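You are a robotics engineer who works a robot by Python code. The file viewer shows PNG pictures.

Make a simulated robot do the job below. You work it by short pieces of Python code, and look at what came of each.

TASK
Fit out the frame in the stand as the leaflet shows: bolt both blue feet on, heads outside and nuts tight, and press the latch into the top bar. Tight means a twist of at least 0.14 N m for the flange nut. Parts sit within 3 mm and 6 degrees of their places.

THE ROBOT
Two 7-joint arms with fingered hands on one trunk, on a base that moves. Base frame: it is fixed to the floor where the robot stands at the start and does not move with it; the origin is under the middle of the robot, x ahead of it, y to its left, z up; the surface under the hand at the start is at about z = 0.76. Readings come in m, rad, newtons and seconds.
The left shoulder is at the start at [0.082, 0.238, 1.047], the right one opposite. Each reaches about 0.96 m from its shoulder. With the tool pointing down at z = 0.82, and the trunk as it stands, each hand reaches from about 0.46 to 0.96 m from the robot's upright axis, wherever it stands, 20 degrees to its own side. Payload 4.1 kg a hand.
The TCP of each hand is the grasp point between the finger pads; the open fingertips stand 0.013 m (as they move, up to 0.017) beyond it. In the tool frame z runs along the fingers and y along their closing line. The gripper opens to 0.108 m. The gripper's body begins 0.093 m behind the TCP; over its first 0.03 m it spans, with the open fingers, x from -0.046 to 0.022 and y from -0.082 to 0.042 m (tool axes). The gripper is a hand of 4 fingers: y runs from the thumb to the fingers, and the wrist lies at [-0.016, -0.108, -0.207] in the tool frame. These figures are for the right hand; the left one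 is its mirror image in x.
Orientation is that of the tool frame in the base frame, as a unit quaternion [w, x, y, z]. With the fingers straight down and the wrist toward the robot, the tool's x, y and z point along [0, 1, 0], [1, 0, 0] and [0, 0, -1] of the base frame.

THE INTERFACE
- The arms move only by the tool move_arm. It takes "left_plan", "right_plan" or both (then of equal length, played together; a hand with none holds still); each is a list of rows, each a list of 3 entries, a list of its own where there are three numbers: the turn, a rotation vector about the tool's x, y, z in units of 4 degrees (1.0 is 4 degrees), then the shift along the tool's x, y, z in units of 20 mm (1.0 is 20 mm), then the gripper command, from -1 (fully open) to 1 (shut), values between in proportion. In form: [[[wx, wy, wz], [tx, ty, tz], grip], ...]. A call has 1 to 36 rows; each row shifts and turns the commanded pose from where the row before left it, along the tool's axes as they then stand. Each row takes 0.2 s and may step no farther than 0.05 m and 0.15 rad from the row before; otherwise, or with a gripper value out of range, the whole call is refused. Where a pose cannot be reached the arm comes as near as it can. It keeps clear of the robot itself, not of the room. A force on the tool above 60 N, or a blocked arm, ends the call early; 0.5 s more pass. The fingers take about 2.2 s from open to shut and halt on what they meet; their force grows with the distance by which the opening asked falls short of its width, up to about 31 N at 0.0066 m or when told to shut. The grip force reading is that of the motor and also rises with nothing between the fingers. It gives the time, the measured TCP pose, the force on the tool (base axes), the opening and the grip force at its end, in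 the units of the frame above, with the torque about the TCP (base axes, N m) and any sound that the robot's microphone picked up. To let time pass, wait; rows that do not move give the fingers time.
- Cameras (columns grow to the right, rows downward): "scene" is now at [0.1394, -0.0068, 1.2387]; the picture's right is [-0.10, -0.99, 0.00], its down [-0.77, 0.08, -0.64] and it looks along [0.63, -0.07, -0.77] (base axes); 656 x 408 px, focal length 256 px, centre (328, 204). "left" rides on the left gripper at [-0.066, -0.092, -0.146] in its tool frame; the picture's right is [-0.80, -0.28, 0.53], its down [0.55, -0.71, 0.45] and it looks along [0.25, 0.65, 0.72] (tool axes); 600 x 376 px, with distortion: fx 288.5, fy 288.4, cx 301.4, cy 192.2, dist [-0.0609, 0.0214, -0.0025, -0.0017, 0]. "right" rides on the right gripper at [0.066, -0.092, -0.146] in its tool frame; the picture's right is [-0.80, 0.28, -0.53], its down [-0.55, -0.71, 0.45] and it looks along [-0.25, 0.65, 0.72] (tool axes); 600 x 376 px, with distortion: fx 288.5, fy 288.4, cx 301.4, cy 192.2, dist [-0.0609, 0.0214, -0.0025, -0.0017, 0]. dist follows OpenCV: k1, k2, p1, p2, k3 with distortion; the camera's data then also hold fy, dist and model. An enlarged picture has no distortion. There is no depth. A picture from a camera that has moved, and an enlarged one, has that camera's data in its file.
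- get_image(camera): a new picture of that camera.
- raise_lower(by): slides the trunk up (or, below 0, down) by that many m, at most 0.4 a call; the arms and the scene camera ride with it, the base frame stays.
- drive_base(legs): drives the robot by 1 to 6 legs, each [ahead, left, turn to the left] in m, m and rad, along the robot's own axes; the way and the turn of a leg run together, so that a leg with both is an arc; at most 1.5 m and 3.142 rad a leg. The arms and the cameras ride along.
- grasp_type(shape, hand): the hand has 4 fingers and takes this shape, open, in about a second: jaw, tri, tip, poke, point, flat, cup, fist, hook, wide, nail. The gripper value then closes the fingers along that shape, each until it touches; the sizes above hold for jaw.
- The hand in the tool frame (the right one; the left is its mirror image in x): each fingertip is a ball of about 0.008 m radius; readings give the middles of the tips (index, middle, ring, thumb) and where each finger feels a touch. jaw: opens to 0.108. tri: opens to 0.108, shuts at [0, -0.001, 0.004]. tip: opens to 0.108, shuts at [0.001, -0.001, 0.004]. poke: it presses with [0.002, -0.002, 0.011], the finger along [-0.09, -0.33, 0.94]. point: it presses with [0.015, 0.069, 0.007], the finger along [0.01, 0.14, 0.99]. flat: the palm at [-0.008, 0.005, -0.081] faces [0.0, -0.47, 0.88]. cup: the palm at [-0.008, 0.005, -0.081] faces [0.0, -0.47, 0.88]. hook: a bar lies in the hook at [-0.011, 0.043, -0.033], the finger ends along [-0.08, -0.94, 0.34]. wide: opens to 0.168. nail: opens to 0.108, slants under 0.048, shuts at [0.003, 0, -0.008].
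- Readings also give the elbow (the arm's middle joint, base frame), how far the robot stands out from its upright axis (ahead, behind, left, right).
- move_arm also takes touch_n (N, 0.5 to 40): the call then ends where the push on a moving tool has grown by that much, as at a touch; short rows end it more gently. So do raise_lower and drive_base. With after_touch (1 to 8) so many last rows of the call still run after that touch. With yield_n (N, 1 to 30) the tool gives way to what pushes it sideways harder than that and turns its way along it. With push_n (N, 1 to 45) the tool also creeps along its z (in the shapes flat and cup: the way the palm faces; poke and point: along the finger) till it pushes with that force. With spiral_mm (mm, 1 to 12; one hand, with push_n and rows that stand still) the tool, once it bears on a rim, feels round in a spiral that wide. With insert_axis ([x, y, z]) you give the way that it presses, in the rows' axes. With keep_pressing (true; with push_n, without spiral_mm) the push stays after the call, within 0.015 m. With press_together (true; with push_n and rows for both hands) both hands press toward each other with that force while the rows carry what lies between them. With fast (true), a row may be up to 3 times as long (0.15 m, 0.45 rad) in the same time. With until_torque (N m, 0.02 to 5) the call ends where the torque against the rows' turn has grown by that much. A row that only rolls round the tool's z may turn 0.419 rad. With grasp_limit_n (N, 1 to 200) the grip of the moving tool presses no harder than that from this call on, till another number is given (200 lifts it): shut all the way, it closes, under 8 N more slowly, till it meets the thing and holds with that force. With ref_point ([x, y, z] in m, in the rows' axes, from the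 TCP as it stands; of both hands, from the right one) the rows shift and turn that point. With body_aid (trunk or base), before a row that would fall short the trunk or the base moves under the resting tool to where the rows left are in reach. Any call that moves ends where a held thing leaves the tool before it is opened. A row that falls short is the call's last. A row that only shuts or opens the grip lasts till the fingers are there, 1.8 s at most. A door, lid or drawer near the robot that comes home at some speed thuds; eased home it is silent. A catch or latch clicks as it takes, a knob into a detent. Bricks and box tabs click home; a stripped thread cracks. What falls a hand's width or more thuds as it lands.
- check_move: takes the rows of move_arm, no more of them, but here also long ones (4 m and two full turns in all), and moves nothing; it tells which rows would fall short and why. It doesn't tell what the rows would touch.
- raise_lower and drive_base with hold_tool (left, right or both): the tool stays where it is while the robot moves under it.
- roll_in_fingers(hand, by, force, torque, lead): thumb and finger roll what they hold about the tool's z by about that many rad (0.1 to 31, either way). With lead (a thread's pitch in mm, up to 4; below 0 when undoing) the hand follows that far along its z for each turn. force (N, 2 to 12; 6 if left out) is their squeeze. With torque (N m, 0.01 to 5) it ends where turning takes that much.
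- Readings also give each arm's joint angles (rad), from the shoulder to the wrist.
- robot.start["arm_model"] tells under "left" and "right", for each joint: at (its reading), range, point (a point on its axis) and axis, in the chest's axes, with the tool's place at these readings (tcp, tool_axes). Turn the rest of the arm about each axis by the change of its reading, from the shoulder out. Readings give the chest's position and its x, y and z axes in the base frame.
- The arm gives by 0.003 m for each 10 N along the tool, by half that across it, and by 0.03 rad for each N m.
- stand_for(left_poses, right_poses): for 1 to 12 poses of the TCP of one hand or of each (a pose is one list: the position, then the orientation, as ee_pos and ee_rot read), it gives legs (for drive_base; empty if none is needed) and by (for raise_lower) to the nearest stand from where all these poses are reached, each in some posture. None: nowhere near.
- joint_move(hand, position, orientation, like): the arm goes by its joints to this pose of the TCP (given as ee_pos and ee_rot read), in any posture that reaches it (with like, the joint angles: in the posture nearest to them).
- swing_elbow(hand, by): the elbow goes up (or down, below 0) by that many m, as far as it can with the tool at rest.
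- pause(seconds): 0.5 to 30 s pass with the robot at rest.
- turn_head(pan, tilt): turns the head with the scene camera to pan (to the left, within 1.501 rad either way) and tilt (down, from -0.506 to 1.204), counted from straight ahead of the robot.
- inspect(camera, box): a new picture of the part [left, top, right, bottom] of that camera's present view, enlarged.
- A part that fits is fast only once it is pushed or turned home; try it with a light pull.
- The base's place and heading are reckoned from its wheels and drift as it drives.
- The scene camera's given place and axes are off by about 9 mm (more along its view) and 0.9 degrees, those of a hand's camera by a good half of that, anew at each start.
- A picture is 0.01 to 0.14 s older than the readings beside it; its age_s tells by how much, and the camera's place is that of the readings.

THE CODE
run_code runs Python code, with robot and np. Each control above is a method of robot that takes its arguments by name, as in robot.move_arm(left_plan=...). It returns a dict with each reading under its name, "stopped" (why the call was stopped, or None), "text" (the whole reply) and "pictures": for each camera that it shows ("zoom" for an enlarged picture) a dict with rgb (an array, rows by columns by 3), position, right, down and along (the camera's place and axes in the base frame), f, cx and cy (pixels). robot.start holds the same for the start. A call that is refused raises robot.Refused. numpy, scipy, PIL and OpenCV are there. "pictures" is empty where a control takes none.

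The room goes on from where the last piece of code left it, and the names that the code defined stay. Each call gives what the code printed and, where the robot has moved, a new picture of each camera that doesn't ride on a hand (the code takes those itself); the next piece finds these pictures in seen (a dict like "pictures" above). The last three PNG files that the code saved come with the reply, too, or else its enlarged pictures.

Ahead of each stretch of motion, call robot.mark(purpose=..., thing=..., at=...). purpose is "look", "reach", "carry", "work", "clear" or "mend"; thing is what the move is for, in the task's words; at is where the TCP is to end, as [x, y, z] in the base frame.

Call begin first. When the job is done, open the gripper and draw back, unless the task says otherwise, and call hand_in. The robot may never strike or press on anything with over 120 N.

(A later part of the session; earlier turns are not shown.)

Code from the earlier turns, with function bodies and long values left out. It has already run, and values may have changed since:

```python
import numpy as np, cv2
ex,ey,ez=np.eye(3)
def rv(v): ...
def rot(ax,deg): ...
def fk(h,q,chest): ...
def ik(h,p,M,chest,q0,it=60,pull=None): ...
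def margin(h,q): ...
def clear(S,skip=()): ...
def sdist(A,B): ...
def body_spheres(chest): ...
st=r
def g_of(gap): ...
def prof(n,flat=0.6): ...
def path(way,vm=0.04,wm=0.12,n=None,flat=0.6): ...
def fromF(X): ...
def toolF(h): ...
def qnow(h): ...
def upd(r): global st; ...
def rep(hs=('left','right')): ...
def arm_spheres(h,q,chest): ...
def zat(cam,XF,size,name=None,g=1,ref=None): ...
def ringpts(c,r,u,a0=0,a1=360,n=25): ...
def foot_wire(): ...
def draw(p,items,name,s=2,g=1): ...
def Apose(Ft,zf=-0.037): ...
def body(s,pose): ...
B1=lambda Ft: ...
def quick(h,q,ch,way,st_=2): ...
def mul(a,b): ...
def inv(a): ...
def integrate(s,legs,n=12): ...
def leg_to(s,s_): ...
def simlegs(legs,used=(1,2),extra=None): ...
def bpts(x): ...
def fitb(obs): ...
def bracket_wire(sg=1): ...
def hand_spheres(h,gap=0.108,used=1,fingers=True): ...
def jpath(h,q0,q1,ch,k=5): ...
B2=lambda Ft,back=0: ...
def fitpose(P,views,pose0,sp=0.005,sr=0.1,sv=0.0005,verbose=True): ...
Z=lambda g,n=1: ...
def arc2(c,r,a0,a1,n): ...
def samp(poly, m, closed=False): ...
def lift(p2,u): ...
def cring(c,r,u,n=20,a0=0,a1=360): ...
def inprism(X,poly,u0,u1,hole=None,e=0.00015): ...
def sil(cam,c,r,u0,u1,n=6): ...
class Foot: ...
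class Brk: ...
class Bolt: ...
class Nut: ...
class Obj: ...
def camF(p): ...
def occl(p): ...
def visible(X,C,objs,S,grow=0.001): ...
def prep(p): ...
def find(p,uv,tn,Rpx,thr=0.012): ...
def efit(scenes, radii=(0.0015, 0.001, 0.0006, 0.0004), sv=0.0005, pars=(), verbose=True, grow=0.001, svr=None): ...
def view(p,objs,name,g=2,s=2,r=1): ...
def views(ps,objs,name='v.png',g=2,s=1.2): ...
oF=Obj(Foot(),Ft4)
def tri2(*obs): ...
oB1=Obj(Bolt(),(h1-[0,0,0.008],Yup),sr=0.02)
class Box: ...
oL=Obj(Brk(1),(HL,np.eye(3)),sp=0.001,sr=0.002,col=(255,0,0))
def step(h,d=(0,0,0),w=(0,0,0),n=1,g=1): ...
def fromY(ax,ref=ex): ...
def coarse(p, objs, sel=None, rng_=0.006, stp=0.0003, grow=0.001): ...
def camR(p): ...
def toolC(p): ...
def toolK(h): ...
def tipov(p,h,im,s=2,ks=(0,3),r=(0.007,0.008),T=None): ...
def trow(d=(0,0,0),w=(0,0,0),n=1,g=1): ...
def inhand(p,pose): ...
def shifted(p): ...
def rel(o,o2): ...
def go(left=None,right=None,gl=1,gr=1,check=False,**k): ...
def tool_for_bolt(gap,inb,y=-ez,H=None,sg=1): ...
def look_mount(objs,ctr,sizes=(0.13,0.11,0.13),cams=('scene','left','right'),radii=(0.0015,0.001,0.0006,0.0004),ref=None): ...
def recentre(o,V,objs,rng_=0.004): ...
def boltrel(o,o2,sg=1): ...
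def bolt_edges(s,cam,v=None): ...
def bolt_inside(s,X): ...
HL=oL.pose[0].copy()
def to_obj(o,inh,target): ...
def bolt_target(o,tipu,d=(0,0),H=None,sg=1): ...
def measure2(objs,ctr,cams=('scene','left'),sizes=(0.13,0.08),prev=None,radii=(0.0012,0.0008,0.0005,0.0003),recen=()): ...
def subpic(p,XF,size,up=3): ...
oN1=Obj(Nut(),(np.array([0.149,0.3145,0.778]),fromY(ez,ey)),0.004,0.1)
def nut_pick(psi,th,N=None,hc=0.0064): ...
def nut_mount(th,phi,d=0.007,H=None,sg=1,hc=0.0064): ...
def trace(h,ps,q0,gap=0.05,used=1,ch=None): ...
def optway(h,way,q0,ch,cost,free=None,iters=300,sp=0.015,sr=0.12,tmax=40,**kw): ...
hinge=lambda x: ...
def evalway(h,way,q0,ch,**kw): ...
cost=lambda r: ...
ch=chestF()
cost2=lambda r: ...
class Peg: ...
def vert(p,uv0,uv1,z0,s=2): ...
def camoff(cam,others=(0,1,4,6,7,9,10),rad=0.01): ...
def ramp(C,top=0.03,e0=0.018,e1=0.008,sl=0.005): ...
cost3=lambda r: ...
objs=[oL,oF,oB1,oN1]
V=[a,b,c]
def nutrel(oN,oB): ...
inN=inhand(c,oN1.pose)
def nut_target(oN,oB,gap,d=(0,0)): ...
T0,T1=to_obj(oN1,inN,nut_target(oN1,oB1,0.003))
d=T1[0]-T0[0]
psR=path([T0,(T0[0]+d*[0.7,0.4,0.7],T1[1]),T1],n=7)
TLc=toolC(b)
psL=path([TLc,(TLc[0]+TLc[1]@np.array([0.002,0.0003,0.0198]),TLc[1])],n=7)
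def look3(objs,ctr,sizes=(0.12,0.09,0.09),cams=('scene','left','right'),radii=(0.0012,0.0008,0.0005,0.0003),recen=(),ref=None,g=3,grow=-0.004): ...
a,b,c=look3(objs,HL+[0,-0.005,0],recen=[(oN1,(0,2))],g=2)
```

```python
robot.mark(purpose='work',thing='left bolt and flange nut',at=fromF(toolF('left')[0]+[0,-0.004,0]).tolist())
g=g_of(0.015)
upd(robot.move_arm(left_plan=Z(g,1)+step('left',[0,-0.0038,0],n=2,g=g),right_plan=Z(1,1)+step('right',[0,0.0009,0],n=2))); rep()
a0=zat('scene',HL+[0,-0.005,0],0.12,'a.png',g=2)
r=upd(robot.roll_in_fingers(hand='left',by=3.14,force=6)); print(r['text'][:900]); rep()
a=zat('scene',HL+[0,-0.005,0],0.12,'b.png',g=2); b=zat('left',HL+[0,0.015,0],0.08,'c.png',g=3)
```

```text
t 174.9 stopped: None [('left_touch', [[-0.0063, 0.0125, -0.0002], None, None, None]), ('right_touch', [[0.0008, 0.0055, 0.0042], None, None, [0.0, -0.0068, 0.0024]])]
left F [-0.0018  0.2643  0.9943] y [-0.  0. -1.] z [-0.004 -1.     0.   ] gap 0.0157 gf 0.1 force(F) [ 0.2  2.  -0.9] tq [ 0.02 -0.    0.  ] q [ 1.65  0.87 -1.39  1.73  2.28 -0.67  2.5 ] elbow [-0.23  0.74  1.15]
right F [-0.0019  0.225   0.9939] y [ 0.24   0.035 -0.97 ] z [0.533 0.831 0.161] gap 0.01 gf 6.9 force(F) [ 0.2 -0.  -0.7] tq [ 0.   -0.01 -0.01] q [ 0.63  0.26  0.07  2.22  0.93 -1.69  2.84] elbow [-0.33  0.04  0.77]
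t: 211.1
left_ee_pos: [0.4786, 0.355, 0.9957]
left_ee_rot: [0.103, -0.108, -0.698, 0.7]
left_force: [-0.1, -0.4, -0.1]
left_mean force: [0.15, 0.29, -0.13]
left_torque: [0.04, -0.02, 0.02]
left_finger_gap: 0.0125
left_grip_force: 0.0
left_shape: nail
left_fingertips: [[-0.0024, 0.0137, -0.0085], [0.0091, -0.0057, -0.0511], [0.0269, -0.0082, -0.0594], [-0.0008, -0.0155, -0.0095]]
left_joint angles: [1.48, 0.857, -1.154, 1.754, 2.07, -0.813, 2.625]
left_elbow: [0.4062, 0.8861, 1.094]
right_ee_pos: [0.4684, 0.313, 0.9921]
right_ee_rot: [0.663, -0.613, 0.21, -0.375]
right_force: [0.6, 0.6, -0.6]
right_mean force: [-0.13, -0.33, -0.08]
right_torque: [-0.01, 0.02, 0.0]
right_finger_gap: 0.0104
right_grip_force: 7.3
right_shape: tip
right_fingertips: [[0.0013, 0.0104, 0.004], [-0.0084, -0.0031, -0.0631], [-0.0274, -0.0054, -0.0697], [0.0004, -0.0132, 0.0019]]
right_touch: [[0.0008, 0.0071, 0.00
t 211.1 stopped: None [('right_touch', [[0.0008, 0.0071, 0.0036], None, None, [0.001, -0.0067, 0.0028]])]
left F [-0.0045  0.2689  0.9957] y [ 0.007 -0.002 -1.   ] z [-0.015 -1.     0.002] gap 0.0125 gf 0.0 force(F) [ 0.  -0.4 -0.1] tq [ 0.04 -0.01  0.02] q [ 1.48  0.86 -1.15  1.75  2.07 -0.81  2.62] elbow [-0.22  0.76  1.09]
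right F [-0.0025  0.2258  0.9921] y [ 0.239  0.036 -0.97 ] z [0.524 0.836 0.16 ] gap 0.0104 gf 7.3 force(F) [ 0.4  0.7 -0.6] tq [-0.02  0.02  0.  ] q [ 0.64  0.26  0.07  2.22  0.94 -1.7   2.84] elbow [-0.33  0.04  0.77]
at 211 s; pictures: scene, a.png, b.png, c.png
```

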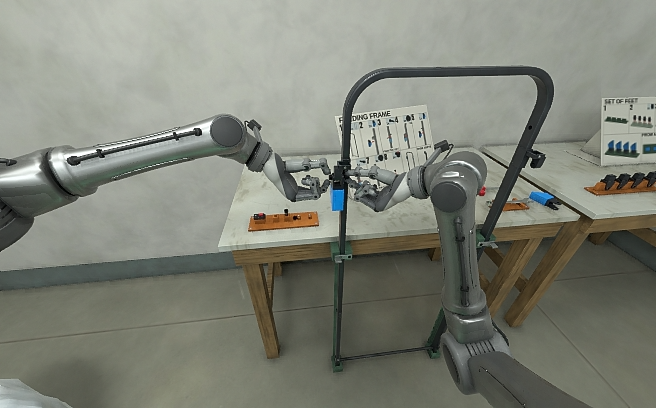

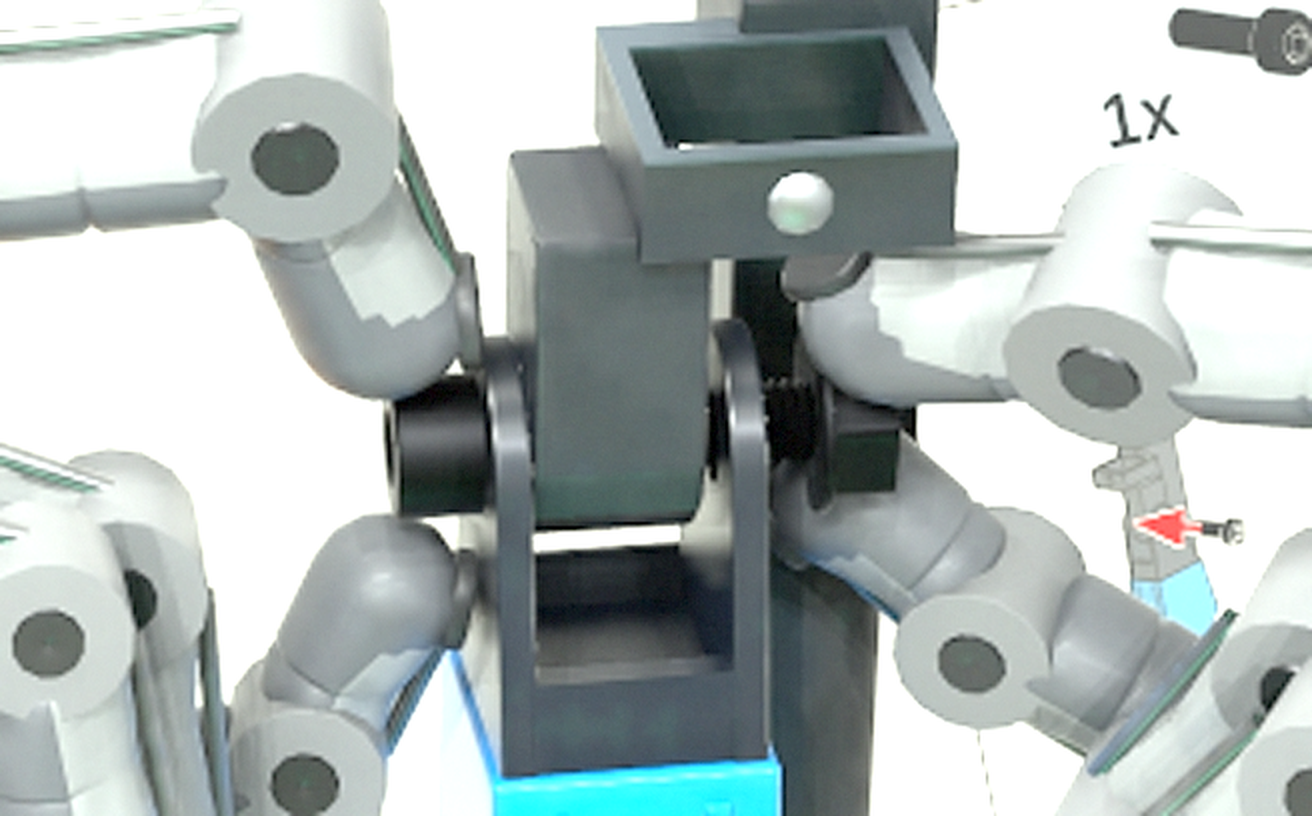

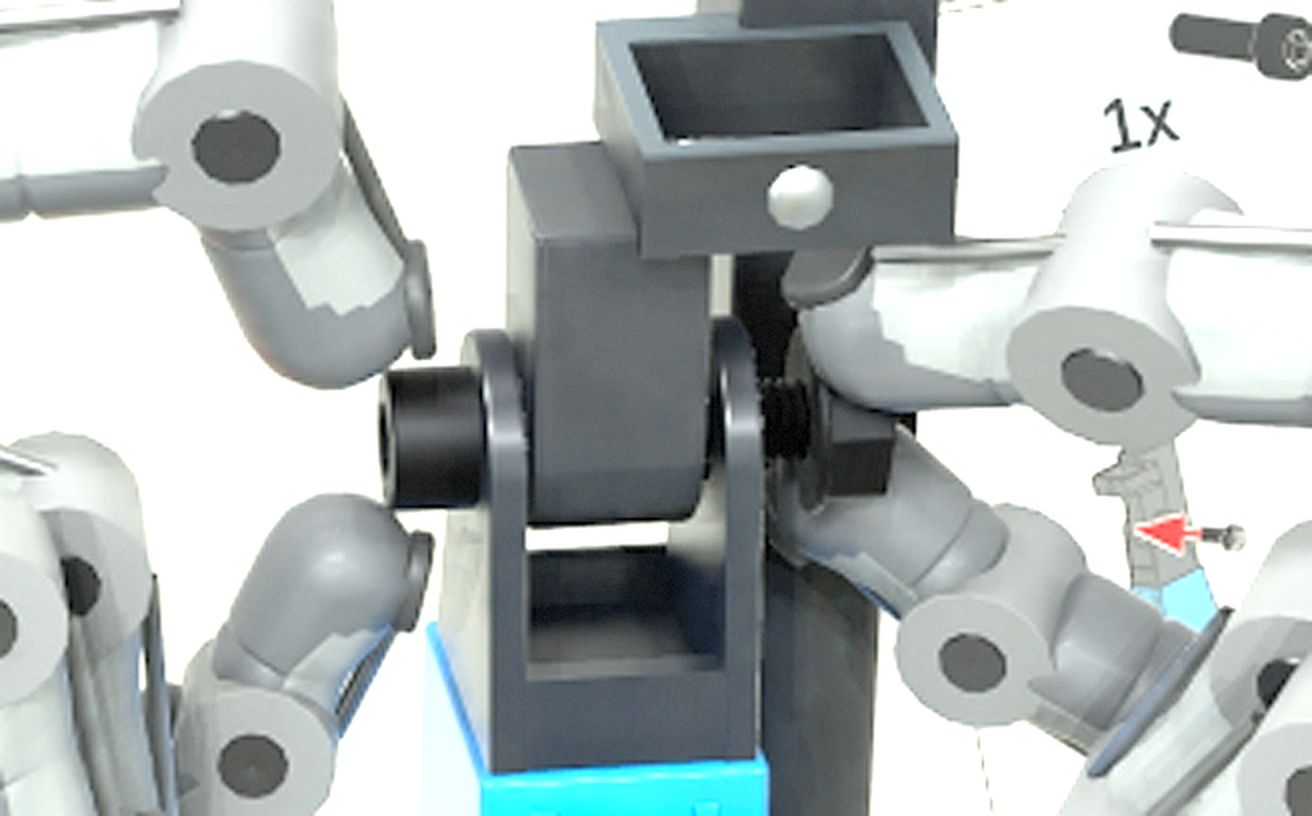

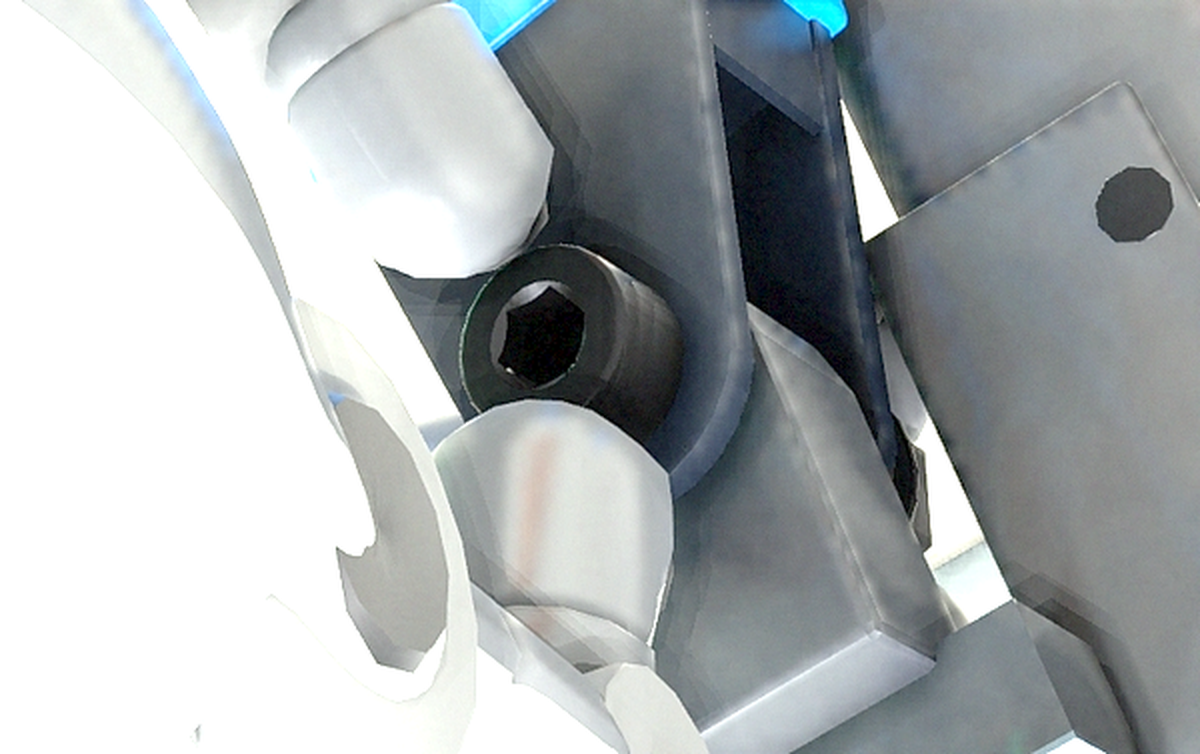

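```python
print(r['text'][850:]); print([k for k in r if k not in ('text','pictures')])
c=zat('right',HL+[0,-0.02,0],0.06,'c.png',g=4); a=zat('scene',HL+[0,-0.012,0],0.06,'a.png',g=4)
```

```text
0132, 0.0019]]
right_touch: [[0.0008, 0.0071, 0.0036], -, -, [0.001, -0.0067, 0.0028]]
right_joint angles: [0.641, 0.264, 0.073, 2.22, 0.941, -1.698, 2.845]
right_elbow: [0.1033, 0.2253, 0.771]
trunk travel left (down, up): [-0.553, 0.387]
robot x, y, heading: [-0.1261, 0.6193, -0.3]
stands out: [0.738, 0.289, 0.476, 0.374]
chest position: [-0.1209, 0.6194, 1.043]
chest axes: [[0.9558, -0.294, -0.0045], [0.294, 0.9558, 0.0001], [0.0043, -0.0014, 1.0]]
head pan, tilt: [-0.101, 0.602]
fingers rolled: 3.142
strokes: 4
['stopped', 't', 'left_ee_pos', 'left_ee_rot', 'left_force', 'left_mean force', 'left_torque', 'left_finger_gap', 'left_grip_force', 'left_shape', 'left_fingertips', 'left_joint angles', 'left_elbow', 'right_ee_pos', 'right_ee_rot', 'right_force', 'right_mean force', 'right_torque', 'right_finger_gap', 'right_grip_force', 'right_shape', 'right_fingertips', 'right_touch', 'right_joint angles', 'right_elbow', 'trunk travel left (down, up)', 'robot x, y, heading', 'stands out', 'chest position', 'chest axes', 'head pan, tilt', 'fingers rolled', 'strokes']
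at 211 s; pictures: c.png, a.png
```

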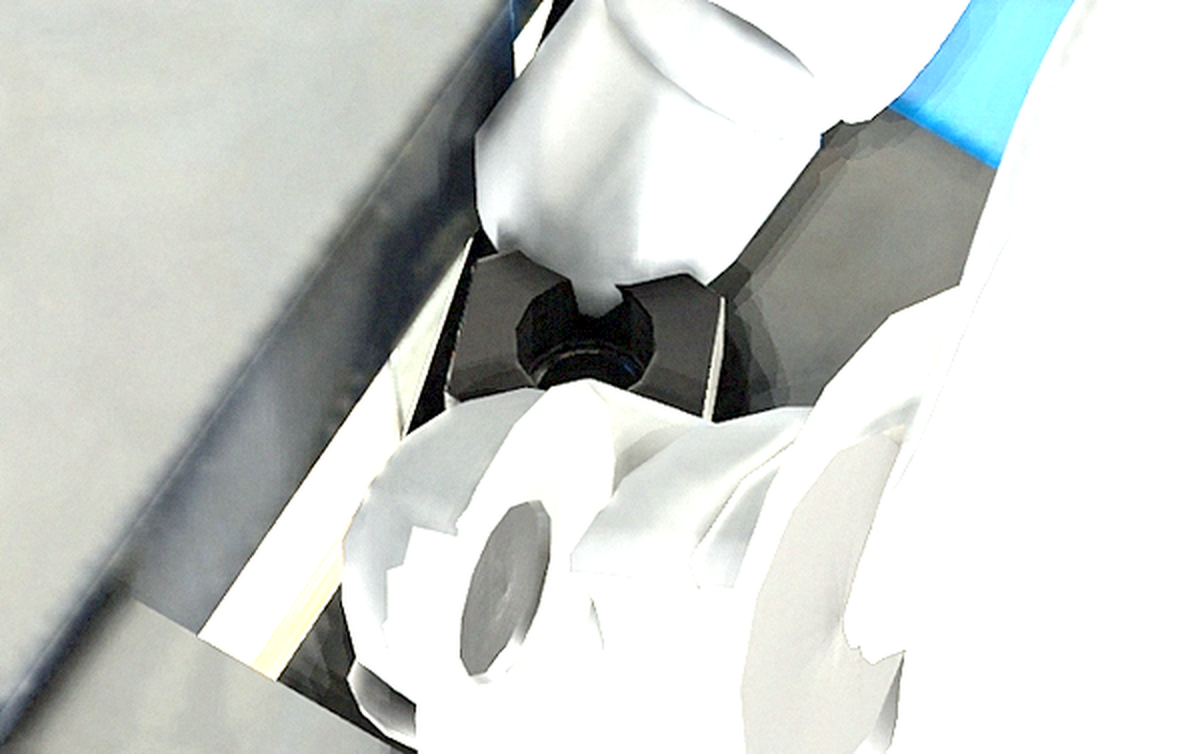

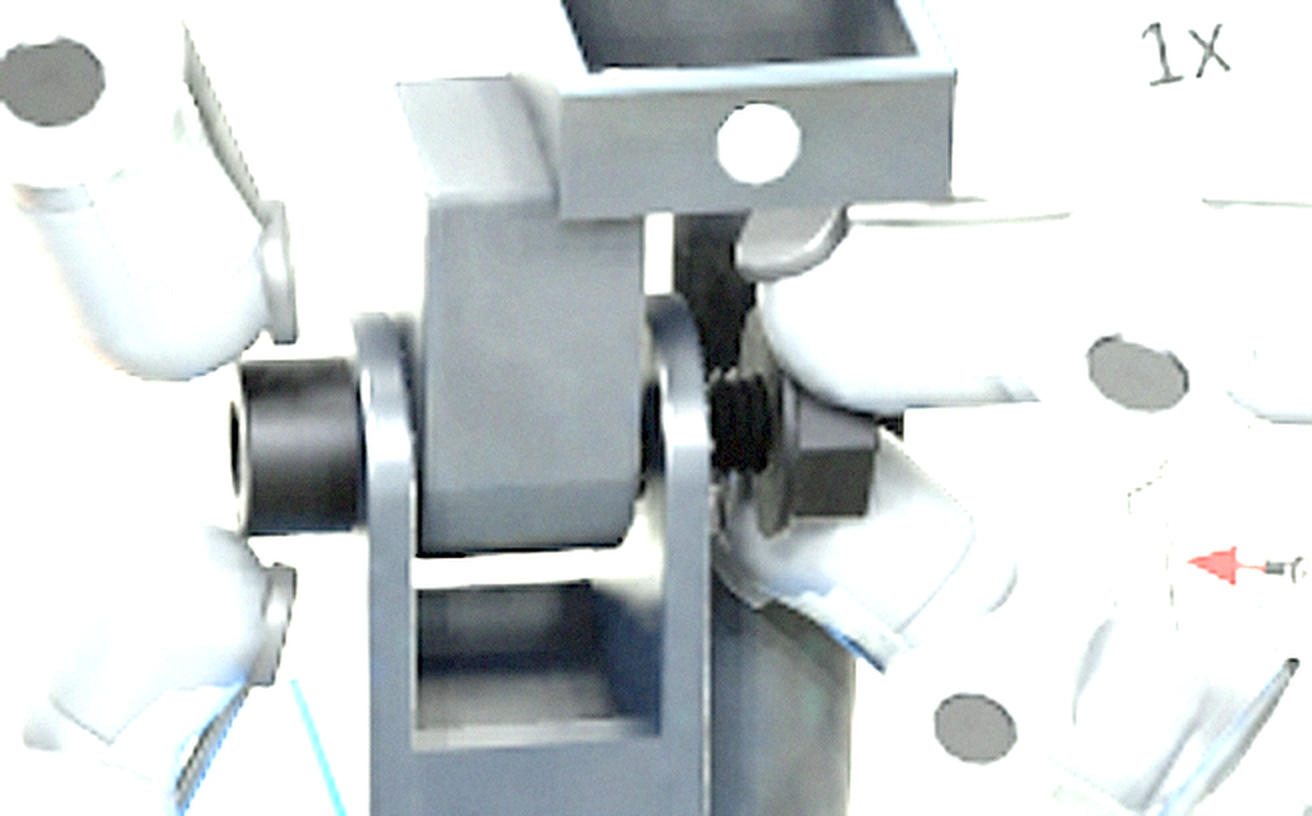

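```python
oN1.sr=0.3; oB1.pose=(HL+[0,0.012,-0.001],np.eye(3))
oN1.pose=(oN1.pose[0]+[0,0.0005,0],rot(ex,8)@rot(ez,-8)@oN1.pose[1])
a,b,c=look3(objs,HL+[0,-0.012,0],sizes=(0.08,0.11,0.07),g=3,radii=(0.0012,0.0008,0.0006,0.0004,0.0003))
print(rel(oF,oL),boltrel(oB1,oL)); print(nutrel(oN1,oB1)); print('nut in hand',(inhand(c,oN1.pose)[0]*1000).round(1),inhand(c,oN1.pose)[1][:,1]); print('head in left',inhand(b,oB1.pose)[0]*1000)
```

```text
Brk pos [-0.001   0.2528  0.997 ] d [ 0.02 -0.15 -0.18] rot [-0.01 -0.03 -0.02] +- [0.09 0.1  0.11] n [75, 60, 30]
Foot pos [-0.0014  0.2523  0.9952] d [0.01 0.35 0.25] rot [0.67 0.17 0.19] +- [0.2  0.31 0.22] n [80, 55, 20]
Bolt pos [-0.001   0.2646  0.9959] d [-0.86 -0.07  0.59] rot [ 0.71 -0.   -0.71] +- [0.41 1.72 0.6 ] n [45, 35]
Nut pos [-0.0007  0.2338  0.9961] d [ 0.54 -0.3  -0.07] rot [ -6.37 -10.83   4.16] +- [0.63 0.86 0.64] n [51, 25, 40]
views [[-0.29, -0.35, -0.23], [0.21, 0.33, -1.07], [0.41, 0.4, 1.95]] {}
(array([-0.4 , -0.48, -1.8 ]), array([-0.5 ,  2.94,  0.18])) ('tip', array([ -0.34, -19.86,  -1.44]), 'head', array([-0.09, 11.79, -1.24]), 'tilt n,z deg', array([0.45, 0.35]))
('nut face - tip', array([0.7 , 0.87, 0.57]), 'nut axis n,z deg', array([-3.05, -1.95]), 'bolt axis', array([0.71, 0.71]))
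nut in hand [-2.5 -2.2  8.6] [ 0.4963 -0.0165 -0.868 ]
head in left [-3.6084  2.1927  4.5216]
at 211 s; pictures: a.png, b.png, c.png
```

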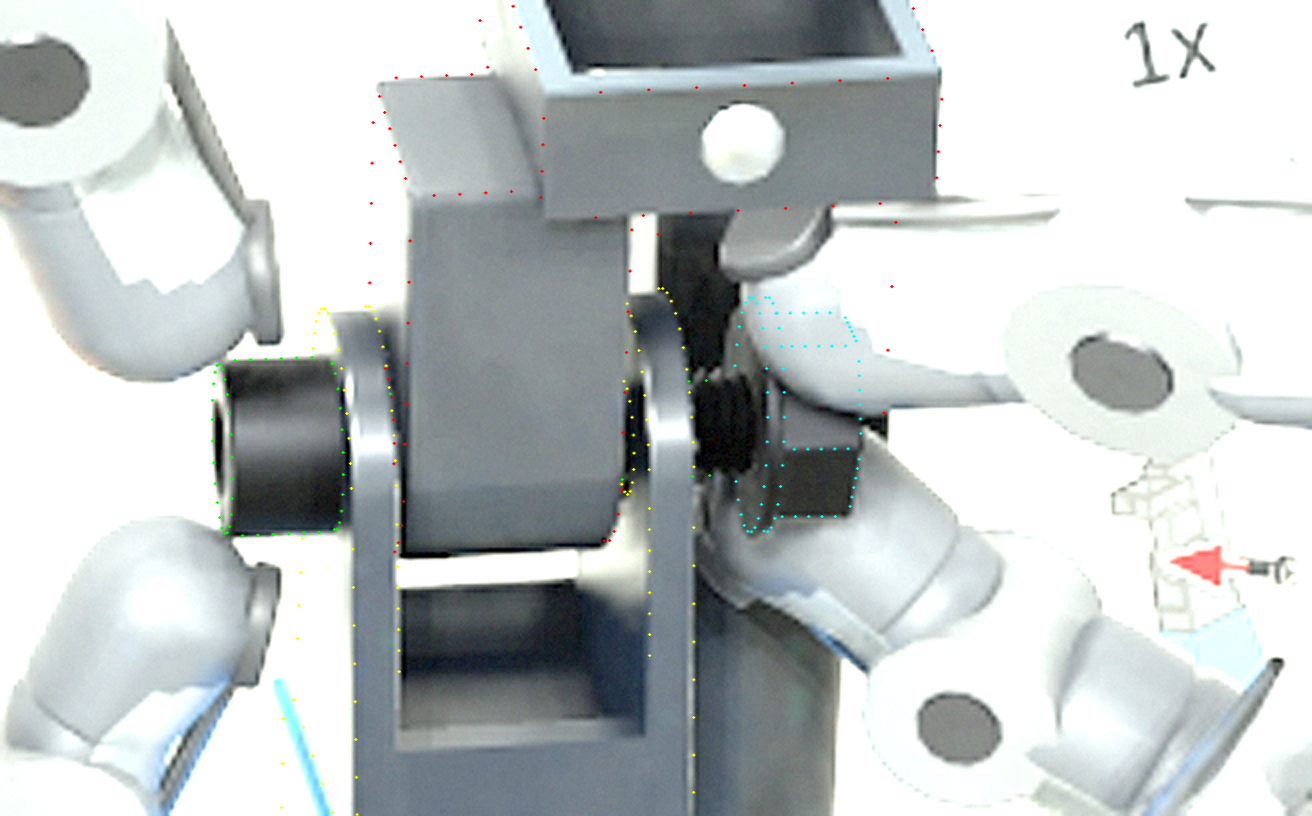

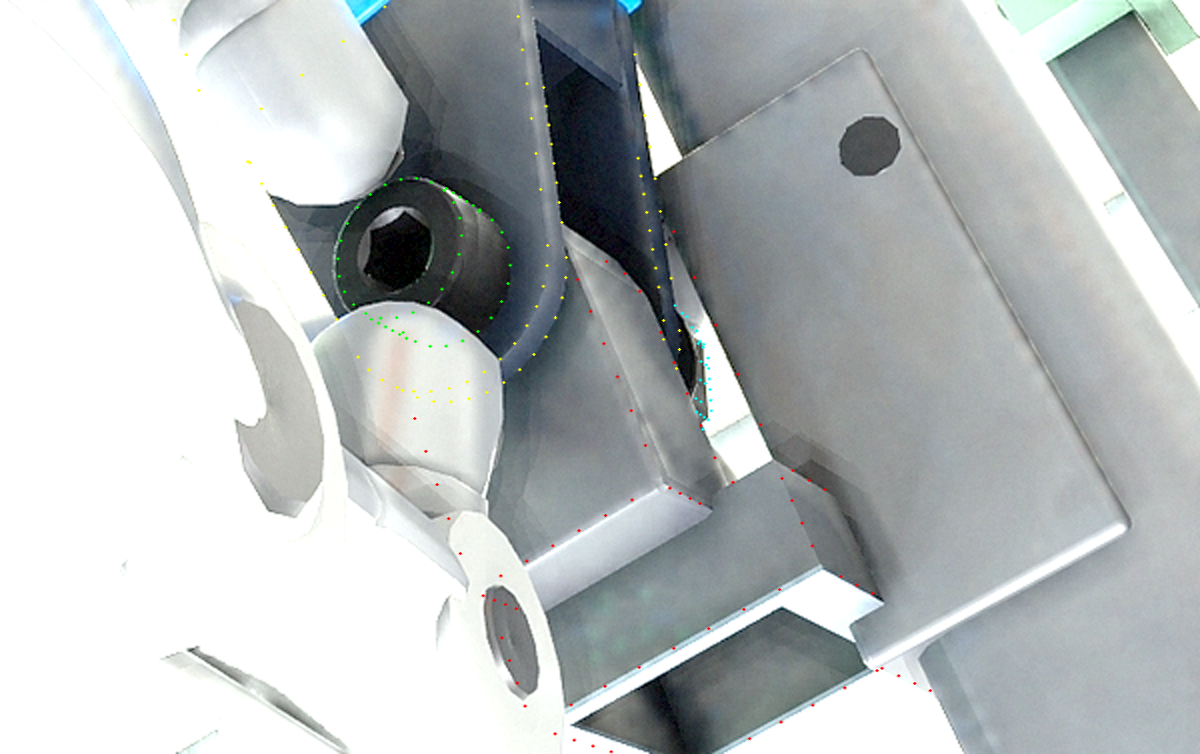

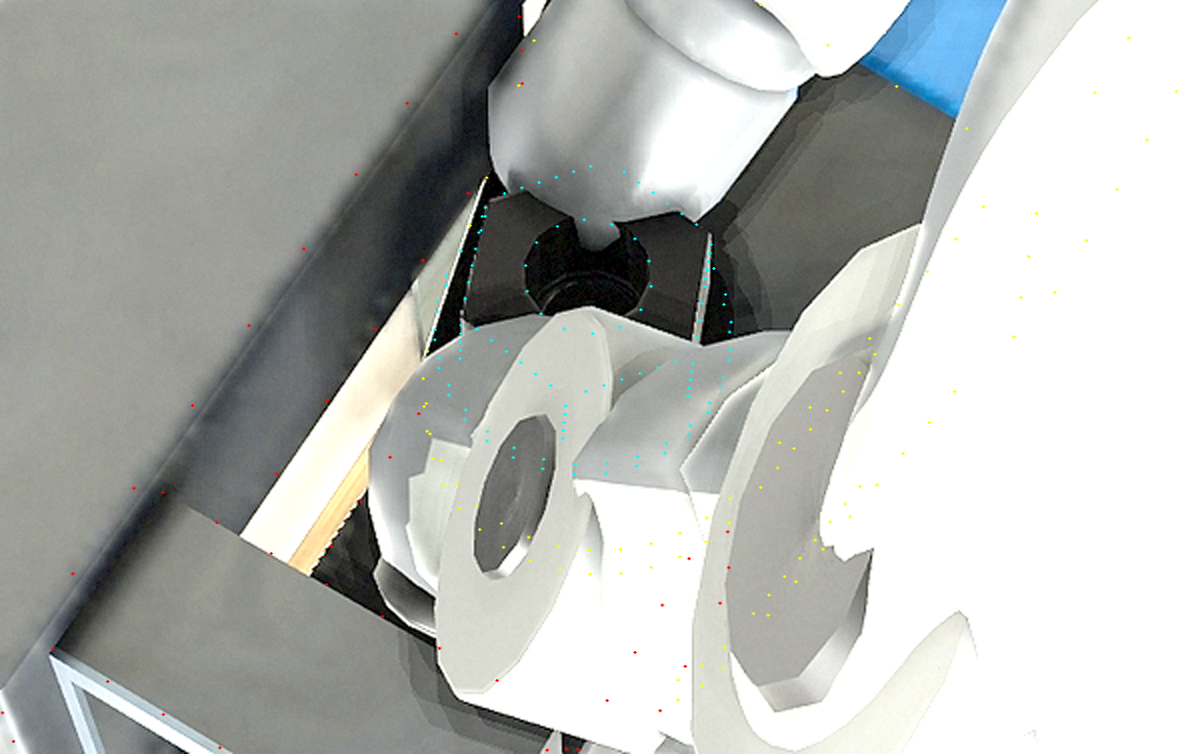

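```python
TLc=toolK('left'); q0=qnow('left')
for sg in (1,-1):
    q=q0.copy()
    for ang in range(10,150,10):
        T=(TLc[0],TLc[1]@rot(ez,sg*ang)); qo=q
        for sub in (7.5,5,2.5,0): q,e=ik('left',TLc[0],TLc[1]@rot(ez,sg*(ang-sub)),ch,q,it=20)
        S=arm_spheres('left',q,ch); print(sg*ang,q.round(2),'e%.4f m%.2f'%(e,margin('left',q)),'dq%.2f'%np.abs(q-qo).max(),clear(S),'b%.2f'%sdist(S[4:],body_spheres(ch)),fk('left',q,ch)[2][3].round(2))
        if e>0.002: break
```

```text
10 [ 1.49  0.89 -1.2   1.84  1.91 -0.69  2.63] e0.0000 m0.37 dq0.16 (0.128, 'footL') b0.34 [-0.23  0.76  1.1 ]
20 [ 1.49  0.92 -1.27  1.92  1.69 -0.56  2.68] e0.0000 m0.32 dq0.22 (0.128, 'footL') b0.34 [-0.23  0.77  1.1 ]
30 [ 1.47  0.93 -1.33  1.98  1.38 -0.47  2.8 ] e0.0000 m0.20 dq0.31 (0.127, 'footL') b0.34 [-0.24  0.78  1.1 ]
40 [ 1.38  0.92 -1.3   2.01  1.05 -0.45  2.9 ] e0.0000 m0.10 dq0.33 (0.127, 'footL') b0.35 [-0.24  0.79  1.07]
50 [ 1.28  0.89 -1.23  2.01  0.78 -0.47  2.92] e0.0000 m0.08 dq0.27 (0.127, 'footL') b0.34 [-0.24  0.79  1.03]
60 [ 1.17  0.86 -1.17  2.    0.55 -0.47  2.89] e0.0000 m0.11 dq0.23 (0.127, 'footL') b0.34 [-0.25  0.79  0.99]
70 [ 1.08  0.81 -1.11  1.98  0.35 -0.45  2.84] e0.0000 m0.16 dq0.20 (0.128, 'footL') b0.34 [-0.25  0.78  0.96]
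80 [ 1.    0.76 -1.04  1.94  0.17 -0.4   2.77] e0.0000 m0.23 dq0.18 (0.128, 'footL') b0.33 [-0.26  0.77  0.92]
90 [ 0.91  0.69 -0.97  1.89  0.01 -0.33  2.69] e0.0000 m0.32 dq0.17 (0.127, 'footL') b0.32 [-0.27  0.76  0.89]
100 [ 0.84  0.62 -0.89  1.83 -0.14 -0.22  2.59] e0.0000 m0.41 dq0.15 (0.126, 'footL') b0.30 [-0.28  0.75  0.85]
110 [ 0.77  0.54 -0.8   1.76 -0.27 -0.1   2.48] e0.0000 m0.52 dq0.13 (0.124, 'footL') b0.28 [-0.29  0.73  0.82]
120 [ 0.71  0.45 -0.71  1.68 -0.36  0.06  2.34] e0.0000 m0.66 dq0.15 (0.121, 'footL') b0.26 [-0.3  0.7  0.8]
130 [ 0.68  0.36 -0.62  1.6  -0.42  0.22  2.19] e0.0000 m0.76 dq0.16 (0.119, 'table') b0.24 [-0.31  0.67  0.78]
140 [ 0.67  0.29 -0.54  1.52 -0.45  0.39  2.03] e0.0000 m0.69 dq0.17 (0.101, 'table') b0.22 [-0.31  0.65  0.77]
-10 [ 1.48  0.82 -1.11  1.65  2.21 -0.94  2.64] e0.0000 m0.36 dq0.14 (0.13, 'footL') b0.34 [-0.22  0.74  1.09]
-20 [ 1.48  0.78 -1.09  1.55  2.33 -1.06  2.67] e0.0000 m0.33 dq0.12 (0.129, 'footL') b0.33 [-0.21  0.73  1.09]
-30 [ 1.48  0.74 -1.07  1.44  2.43 -1.16  2.73] e0.0000 m0.28 dq0.11 (0.128, 'footL') b0.33 [-0.21  0.72  1.08]
-40 [ 1.47  0.7  -1.05  1.34  2.52 -1.27  2.79] e0.0002 m0.21 dq0.10 (0.126, 'footL') b0.33 [-0.2   0.7   1.08]
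-50 [ 1.47  0.66 -1.04  1.23  2.61 -1.36  2.87] e0.0002 m0.14 dq0.10 (0.124, 'footL') b0.32 [-0.2   0.69  1.07]
-60 [ 1.46  0.62 -1.03  1.13  2.69 -1.44  2.95] e0.0001 m0.05 dq0.10 (0.123, 'footL') b0.32 [-0.19  0.68  1.07]
-70 [ 1.49  0.59 -1.11  1.01  2.84 -1.52  2.98] e0.0068 m0.02 dq0.15 (0.122, 'footL') b0.31 [-0.19  0.66  1.07]
at 211 s; pictures: none, as the robot has not moved
```

```python
RP=np.array([-0.0022,-0.0003,0.0])
def roll_rows(deg,n,g,dz=0.0,flat=0.7):
    s=np.diff(np.r_[0,prof(n,flat)]); return [[[0,0,float(deg*x/4)],[0,0,float(dz*x/0.02)],float(g)] for x in s]
inN=inhand(c,oN1.pose)
Tn=(oN1.pose[0]+[-0.0004,0.0008,-0.0001],rv(np.cross(oN1.pose[1][:,1],-ey)*0.8)@oN1.pose[1]); T0,T1=to_obj(oN1,inN,Tn)
TLc=toolC(b); ML=rv(np.cross(TLc[1][:,2],-ey))@TLc[1]@rot(ez,-35); P=TLc[0]+TLc[1]@np.array([-0.0039,0.0012,0.0039])
psL=path([TLc,(P-ML@RP,ML)],n=7); psR=path([T0,T1],n=7)
r=go(left=(TLc,psL),right=(T0,psR),gl=g_of(0.017),gr=1); rep(); ROLL=[-35]
oN1.pose=Tn
a,b,c=look3(objs,HL+[0,-0.005,0],sizes=(0.09,0.11,0.08),g=2.2)
def status():
    print('foot',rel(oF,oL),boltrel(oB1,oL)); print(nutrel(oN1,oB1)); print('head in left',(inhand(b,oB1.pose)[0]*1000).round(1),'nut in right',(inhand(c,oN1.pose)[0]*1000).round(1))
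status()
print(robot.check_move(left_plan=roll_rows(180,14,1),ref_point=RP.tolist())['text'][:600])
```

```text
t 213.0 stopped: None [('right_touch', [[0.0008, 0.0057, 0.0041], None, None, [-0.0002, -0.008, 0.0044]])]
left F [-0.0013  0.2651  0.9983] y [-0.568  0.002 -0.823] z [ 0.004 -1.    -0.005] gap 0.0166 gf 0.1 force(F) [ 0.1 -0.7 -0.2] tq [ 0.03  0.01 -0.01] q [ 1.47  0.72 -1.05  1.41  2.45 -1.19  2.79] elbow [-0.2   0.71  1.08]
right F [-0.0025  0.2258  0.9917] y [ 0.237  0.021 -0.971] z [0.493 0.859 0.139] gap 0.0105 gf 3.1 force(F) [-0.1  0.4  0.5] tq [0.01 0.02 0.  ] q [ 0.65  0.28  0.08  2.2   0.98 -1.71  2.82] elbow [-0.32  0.03  0.77]
Brk pos [-0.0012  0.2528  0.9969] d [-0.15  0.01 -0.11] rot [-0.01  0.    0.  ] +- [0.1 0.1 0.1] n [65, 30, 48]
Foot pos [-0.0014  0.2519  0.9955] d [ 0.05 -0.45  0.29] rot [0.26 0.62 0.02] +- [0.23 0.32 0.2 ] n [104, 54, 28]
Bolt pos [-0.001   0.265   0.9962] d [0.03 0.47 0.34] rot [ 1.04  0.01 -1.47] +- [0.4  1.72 0.6 ] n [47, 33]
Nut pos [-0.0014  0.2346  0.9954] d [-0.22 -0.01 -0.52] rot [ 0.43  4.02 -0.45] +- [0.56 0.79 0.5 ] n [57, 39, 41]
views [[0.0, -0.29, -0.18], [-0.57, 0.29, -0.64], [-0.08, 1.15, 1.15]] {}
foot (array([-0.2 , -0.93, -1.4 ]), array([-0.23,  3.55,  0.21])) ('tip', array([ -0.98, -19.38,  -1.57]), 'head', array([ 0.09, 12.25, -0.8 ]), 'tilt n,z deg', array([1.94, 1.39]))
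('nut face - tip', array([0.86, 1.17, 0.19]), 'nut axis n,z deg', array([-1.1 , -0.76]), 'bolt axis', array([2.19, 1.75]))
head in left [-2.4  1.1  0.3] nut in right [-3.3 -2.  10. ]
every row is in reach
left fingertips at the last pose, as now bent (base frame): [[0.493, 0.354, 1.01], [0.503, 0.398, 0.986], [0.517, 0.403, 0.973], [0.476, 0.362, 0.981]]
at 213 s; pictures: scene, a.png, b.png, c.png
```

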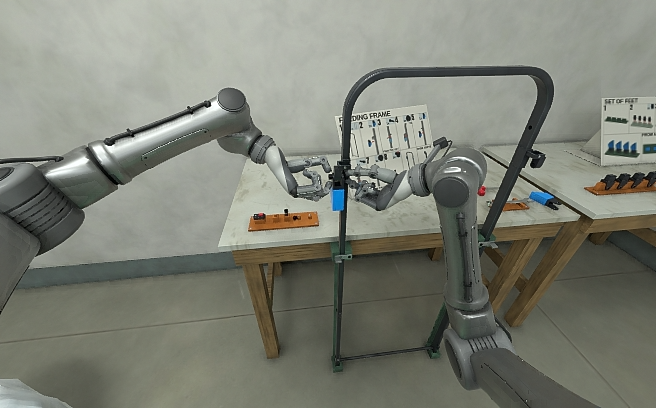

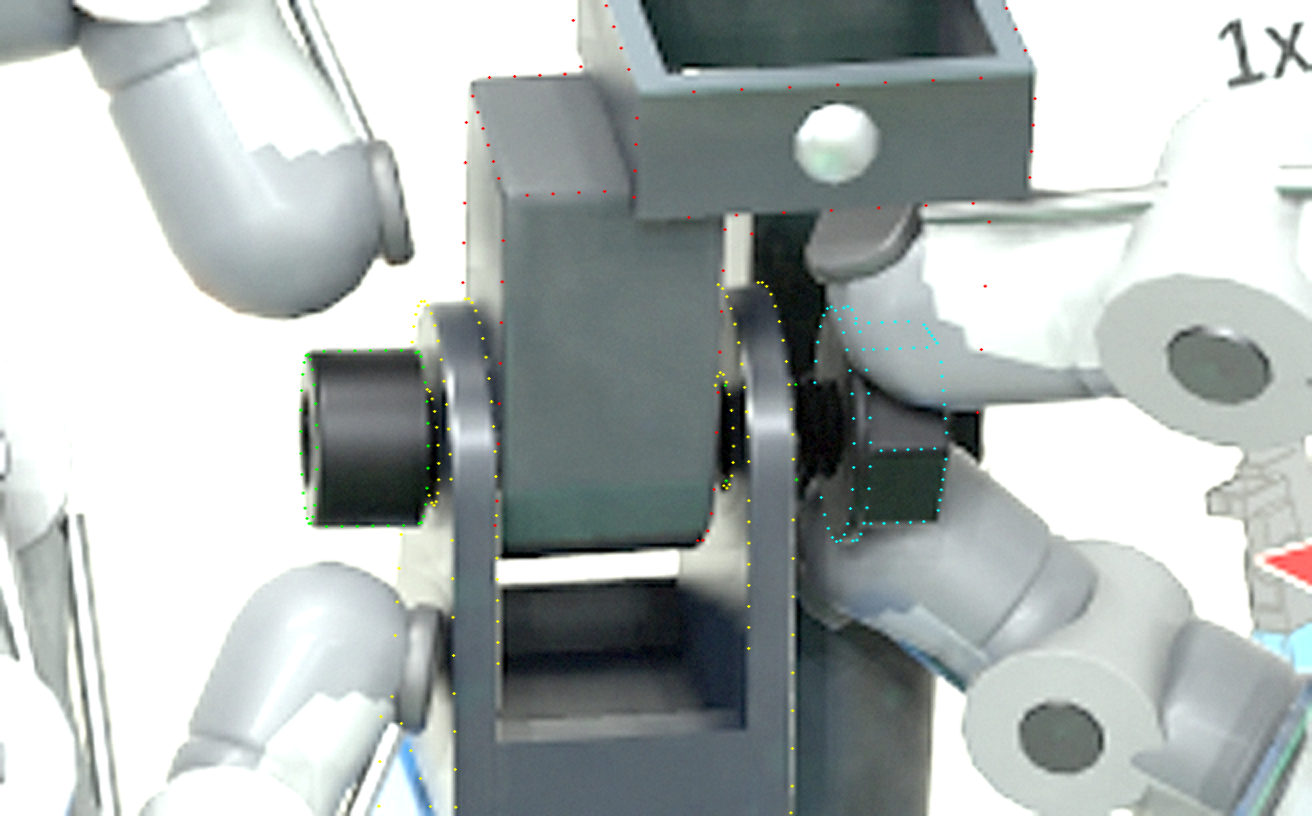

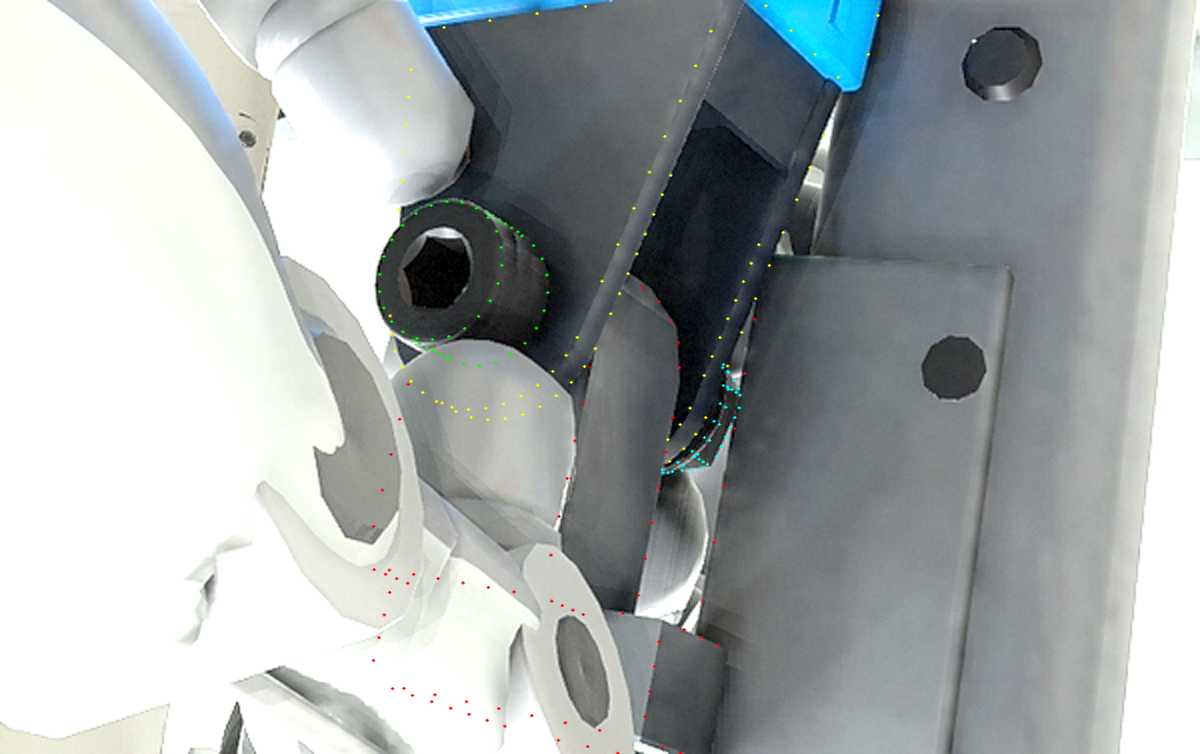

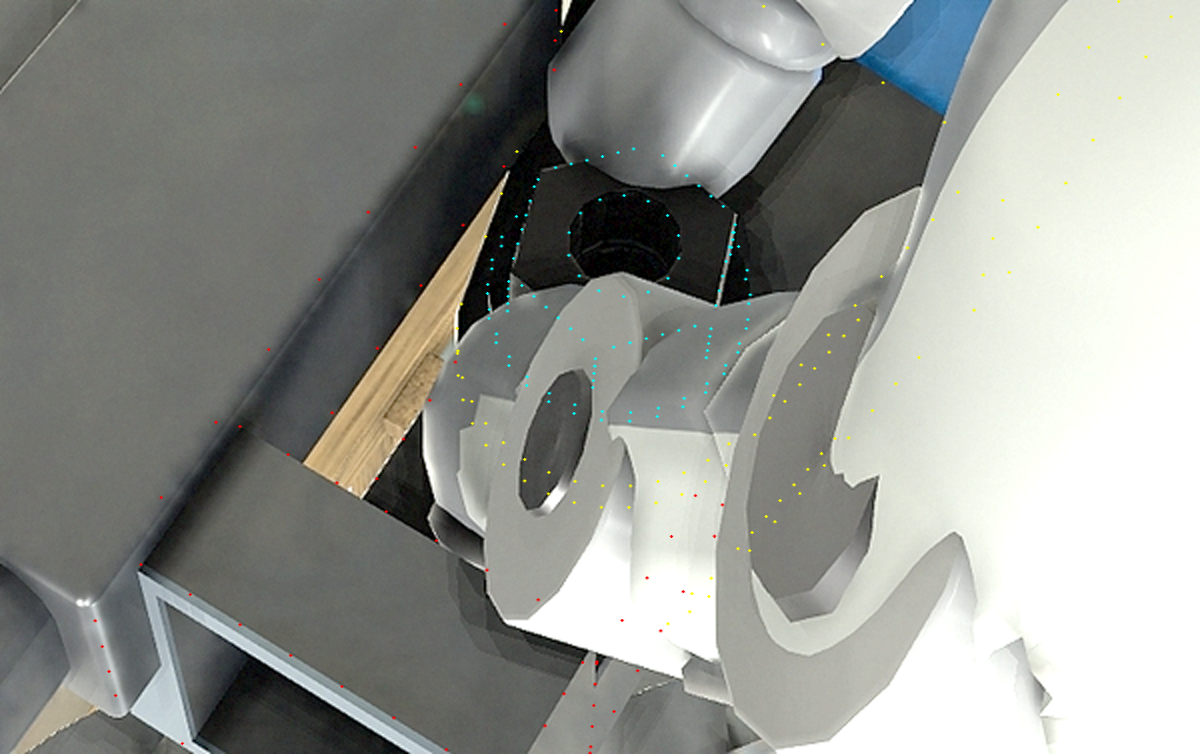

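```python
upd(robot.move_arm(left_plan=Z(1,1),grasp_limit_n=7)); rep()
upd(robot.move_arm(left_plan=roll_rows(180,15,1),ref_point=RP.tolist(),until_torque=0.12)); rep(); print(st['text'][:200])
a,b,c=look3(objs,HL+[0,-0.005,0],sizes=(0.09,0.11,0.08),g=2.2); status()
```

```text
t 214.2 stopped: None [('left_touch', [[-0.0045, 0.007, -0.0084], None, None, [-0.002, -0.0066, -0.0066]]), ('right_touch', [[-0.0003, 0.0068, 0.0048], None, None, [0.0007, -0.0069, 0.0044]])]
left F [-0.0019  0.2648  0.9978] y [-0.566 -0.001 -0.824] z [ 0.004 -1.    -0.002] gap 0.0092 gf 3.6 force(F) [-1.3  0.5  0.8] tq [-0.04 -0.01  0.  ] q [ 1.47  0.72 -1.05  1.41  2.45 -1.19  2.79] elbow [-0.2   0.71  1.08]
right F [-0.0026  0.2257  0.9918] y [ 0.237  0.021 -0.971] z [0.493 0.859 0.139] gap 0.0104 gf 2.9 force(F) [ 0.2 -0.6  0.8] tq [-0.02  0.    0.  ] q [ 0.65  0.28  0.08  2.2   0.98 -1.71  2.82] elbow [-0.32  0.03  0.77]
t 218.1 stopped: None [('left_touch', [[-0.0022, 0.0065, -0.005], None, None, [-0.0012, -0.0058, -0.0043]]), ('right_touch', [[-0.0001, 0.0061, 0.0038], None, None, [0.0006, -0.0064, 0.0038]])]
left F [0.0001 0.266  0.9945] y [0.563 0.    0.827] z [ 0.005 -1.    -0.003] gap 0.007 gf 7.2 force(F) [-1.5  0.9 -0.4] tq [-0.02  0.02 -0.01] q [ 0.68  0.29 -0.58  1.5  -0.31  0.42  1.81] elbow [-0.31  0.65  0.78]
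right F [-0.0026  0.2257  0.9917] y [ 0.238  0.021 -0.971] z [0.491 0.86  0.139] gap 0.0098 gf 3.3 force(F) [ 0.6 -0.5  0. ] tq [-0.05 -0.    0.  ] q [ 0.65  0.28  0.08  2.2   0.98 -1.71  2.81] elbow [-0.32  0.03  0.77]
t: 218.1
left_ee_pos: [0.4822, 0.3509, 0.9945]
left_ee_rot: [0.639, 0.699, 0.112, -0.3]
left_force: [-1.2, 1.3, -0.4]
left_torque: [-0.01, 0.02, -0.01]
left_finger_gap: 0.007
left_grip_force: 7.2
left
Brk pos [-0.0014  0.2529  0.997 ] d [-0.19  0.15  0.05] rot [-0.01  0.02  0.02] +- [0.09 0.1  0.1 ] n [72, 65, 48]
Foot pos [-0.0008  0.2523  0.9961] d [0.52 0.44 0.62] rot [ 1.92  0.24 -0.16] +- [0.22 0.4  0.24] n [92, 58, 24]
Bolt pos [-0.0012  0.2646  0.9963] d [-0.14 -0.44  0.09] rot [-0.33 -0.04  1.34] +- [0.46 1.72 0.67] n [41, 20]
Nut pos [-0.0007  0.2347  0.9957] d [0.64 0.08 0.3 ] rot [  2.77 -11.04   0.67] +- [0.65 0.81 0.52] n [59, 23, 50]
views [[0.24, -0.46, -0.05], [-1.44, 1.0, -0.12], [0.08, 1.22, 1.02]] {}
foot (array([ 0.52, -0.63, -0.85]), array([1.71, 3.77, 0.07])) ('tip', array([ -0.18, -19.99,  -1.35]), 'head', array([ 0.15, 11.66, -0.76]), 'tilt n,z deg', array([0.61, 1.08]))
('nut face - tip', array([0.9 , 1.71, 0.21]), 'nut axis n,z deg', array([ 0.  , -3.64]), 'bolt axis', array([0.85, 1.42]))
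head in left [-1.2 -0.3  0.7] nut in right [-2.6 -1.9 10.6]
at 218 s; pictures: scene, a.png, b.png, c.png
```

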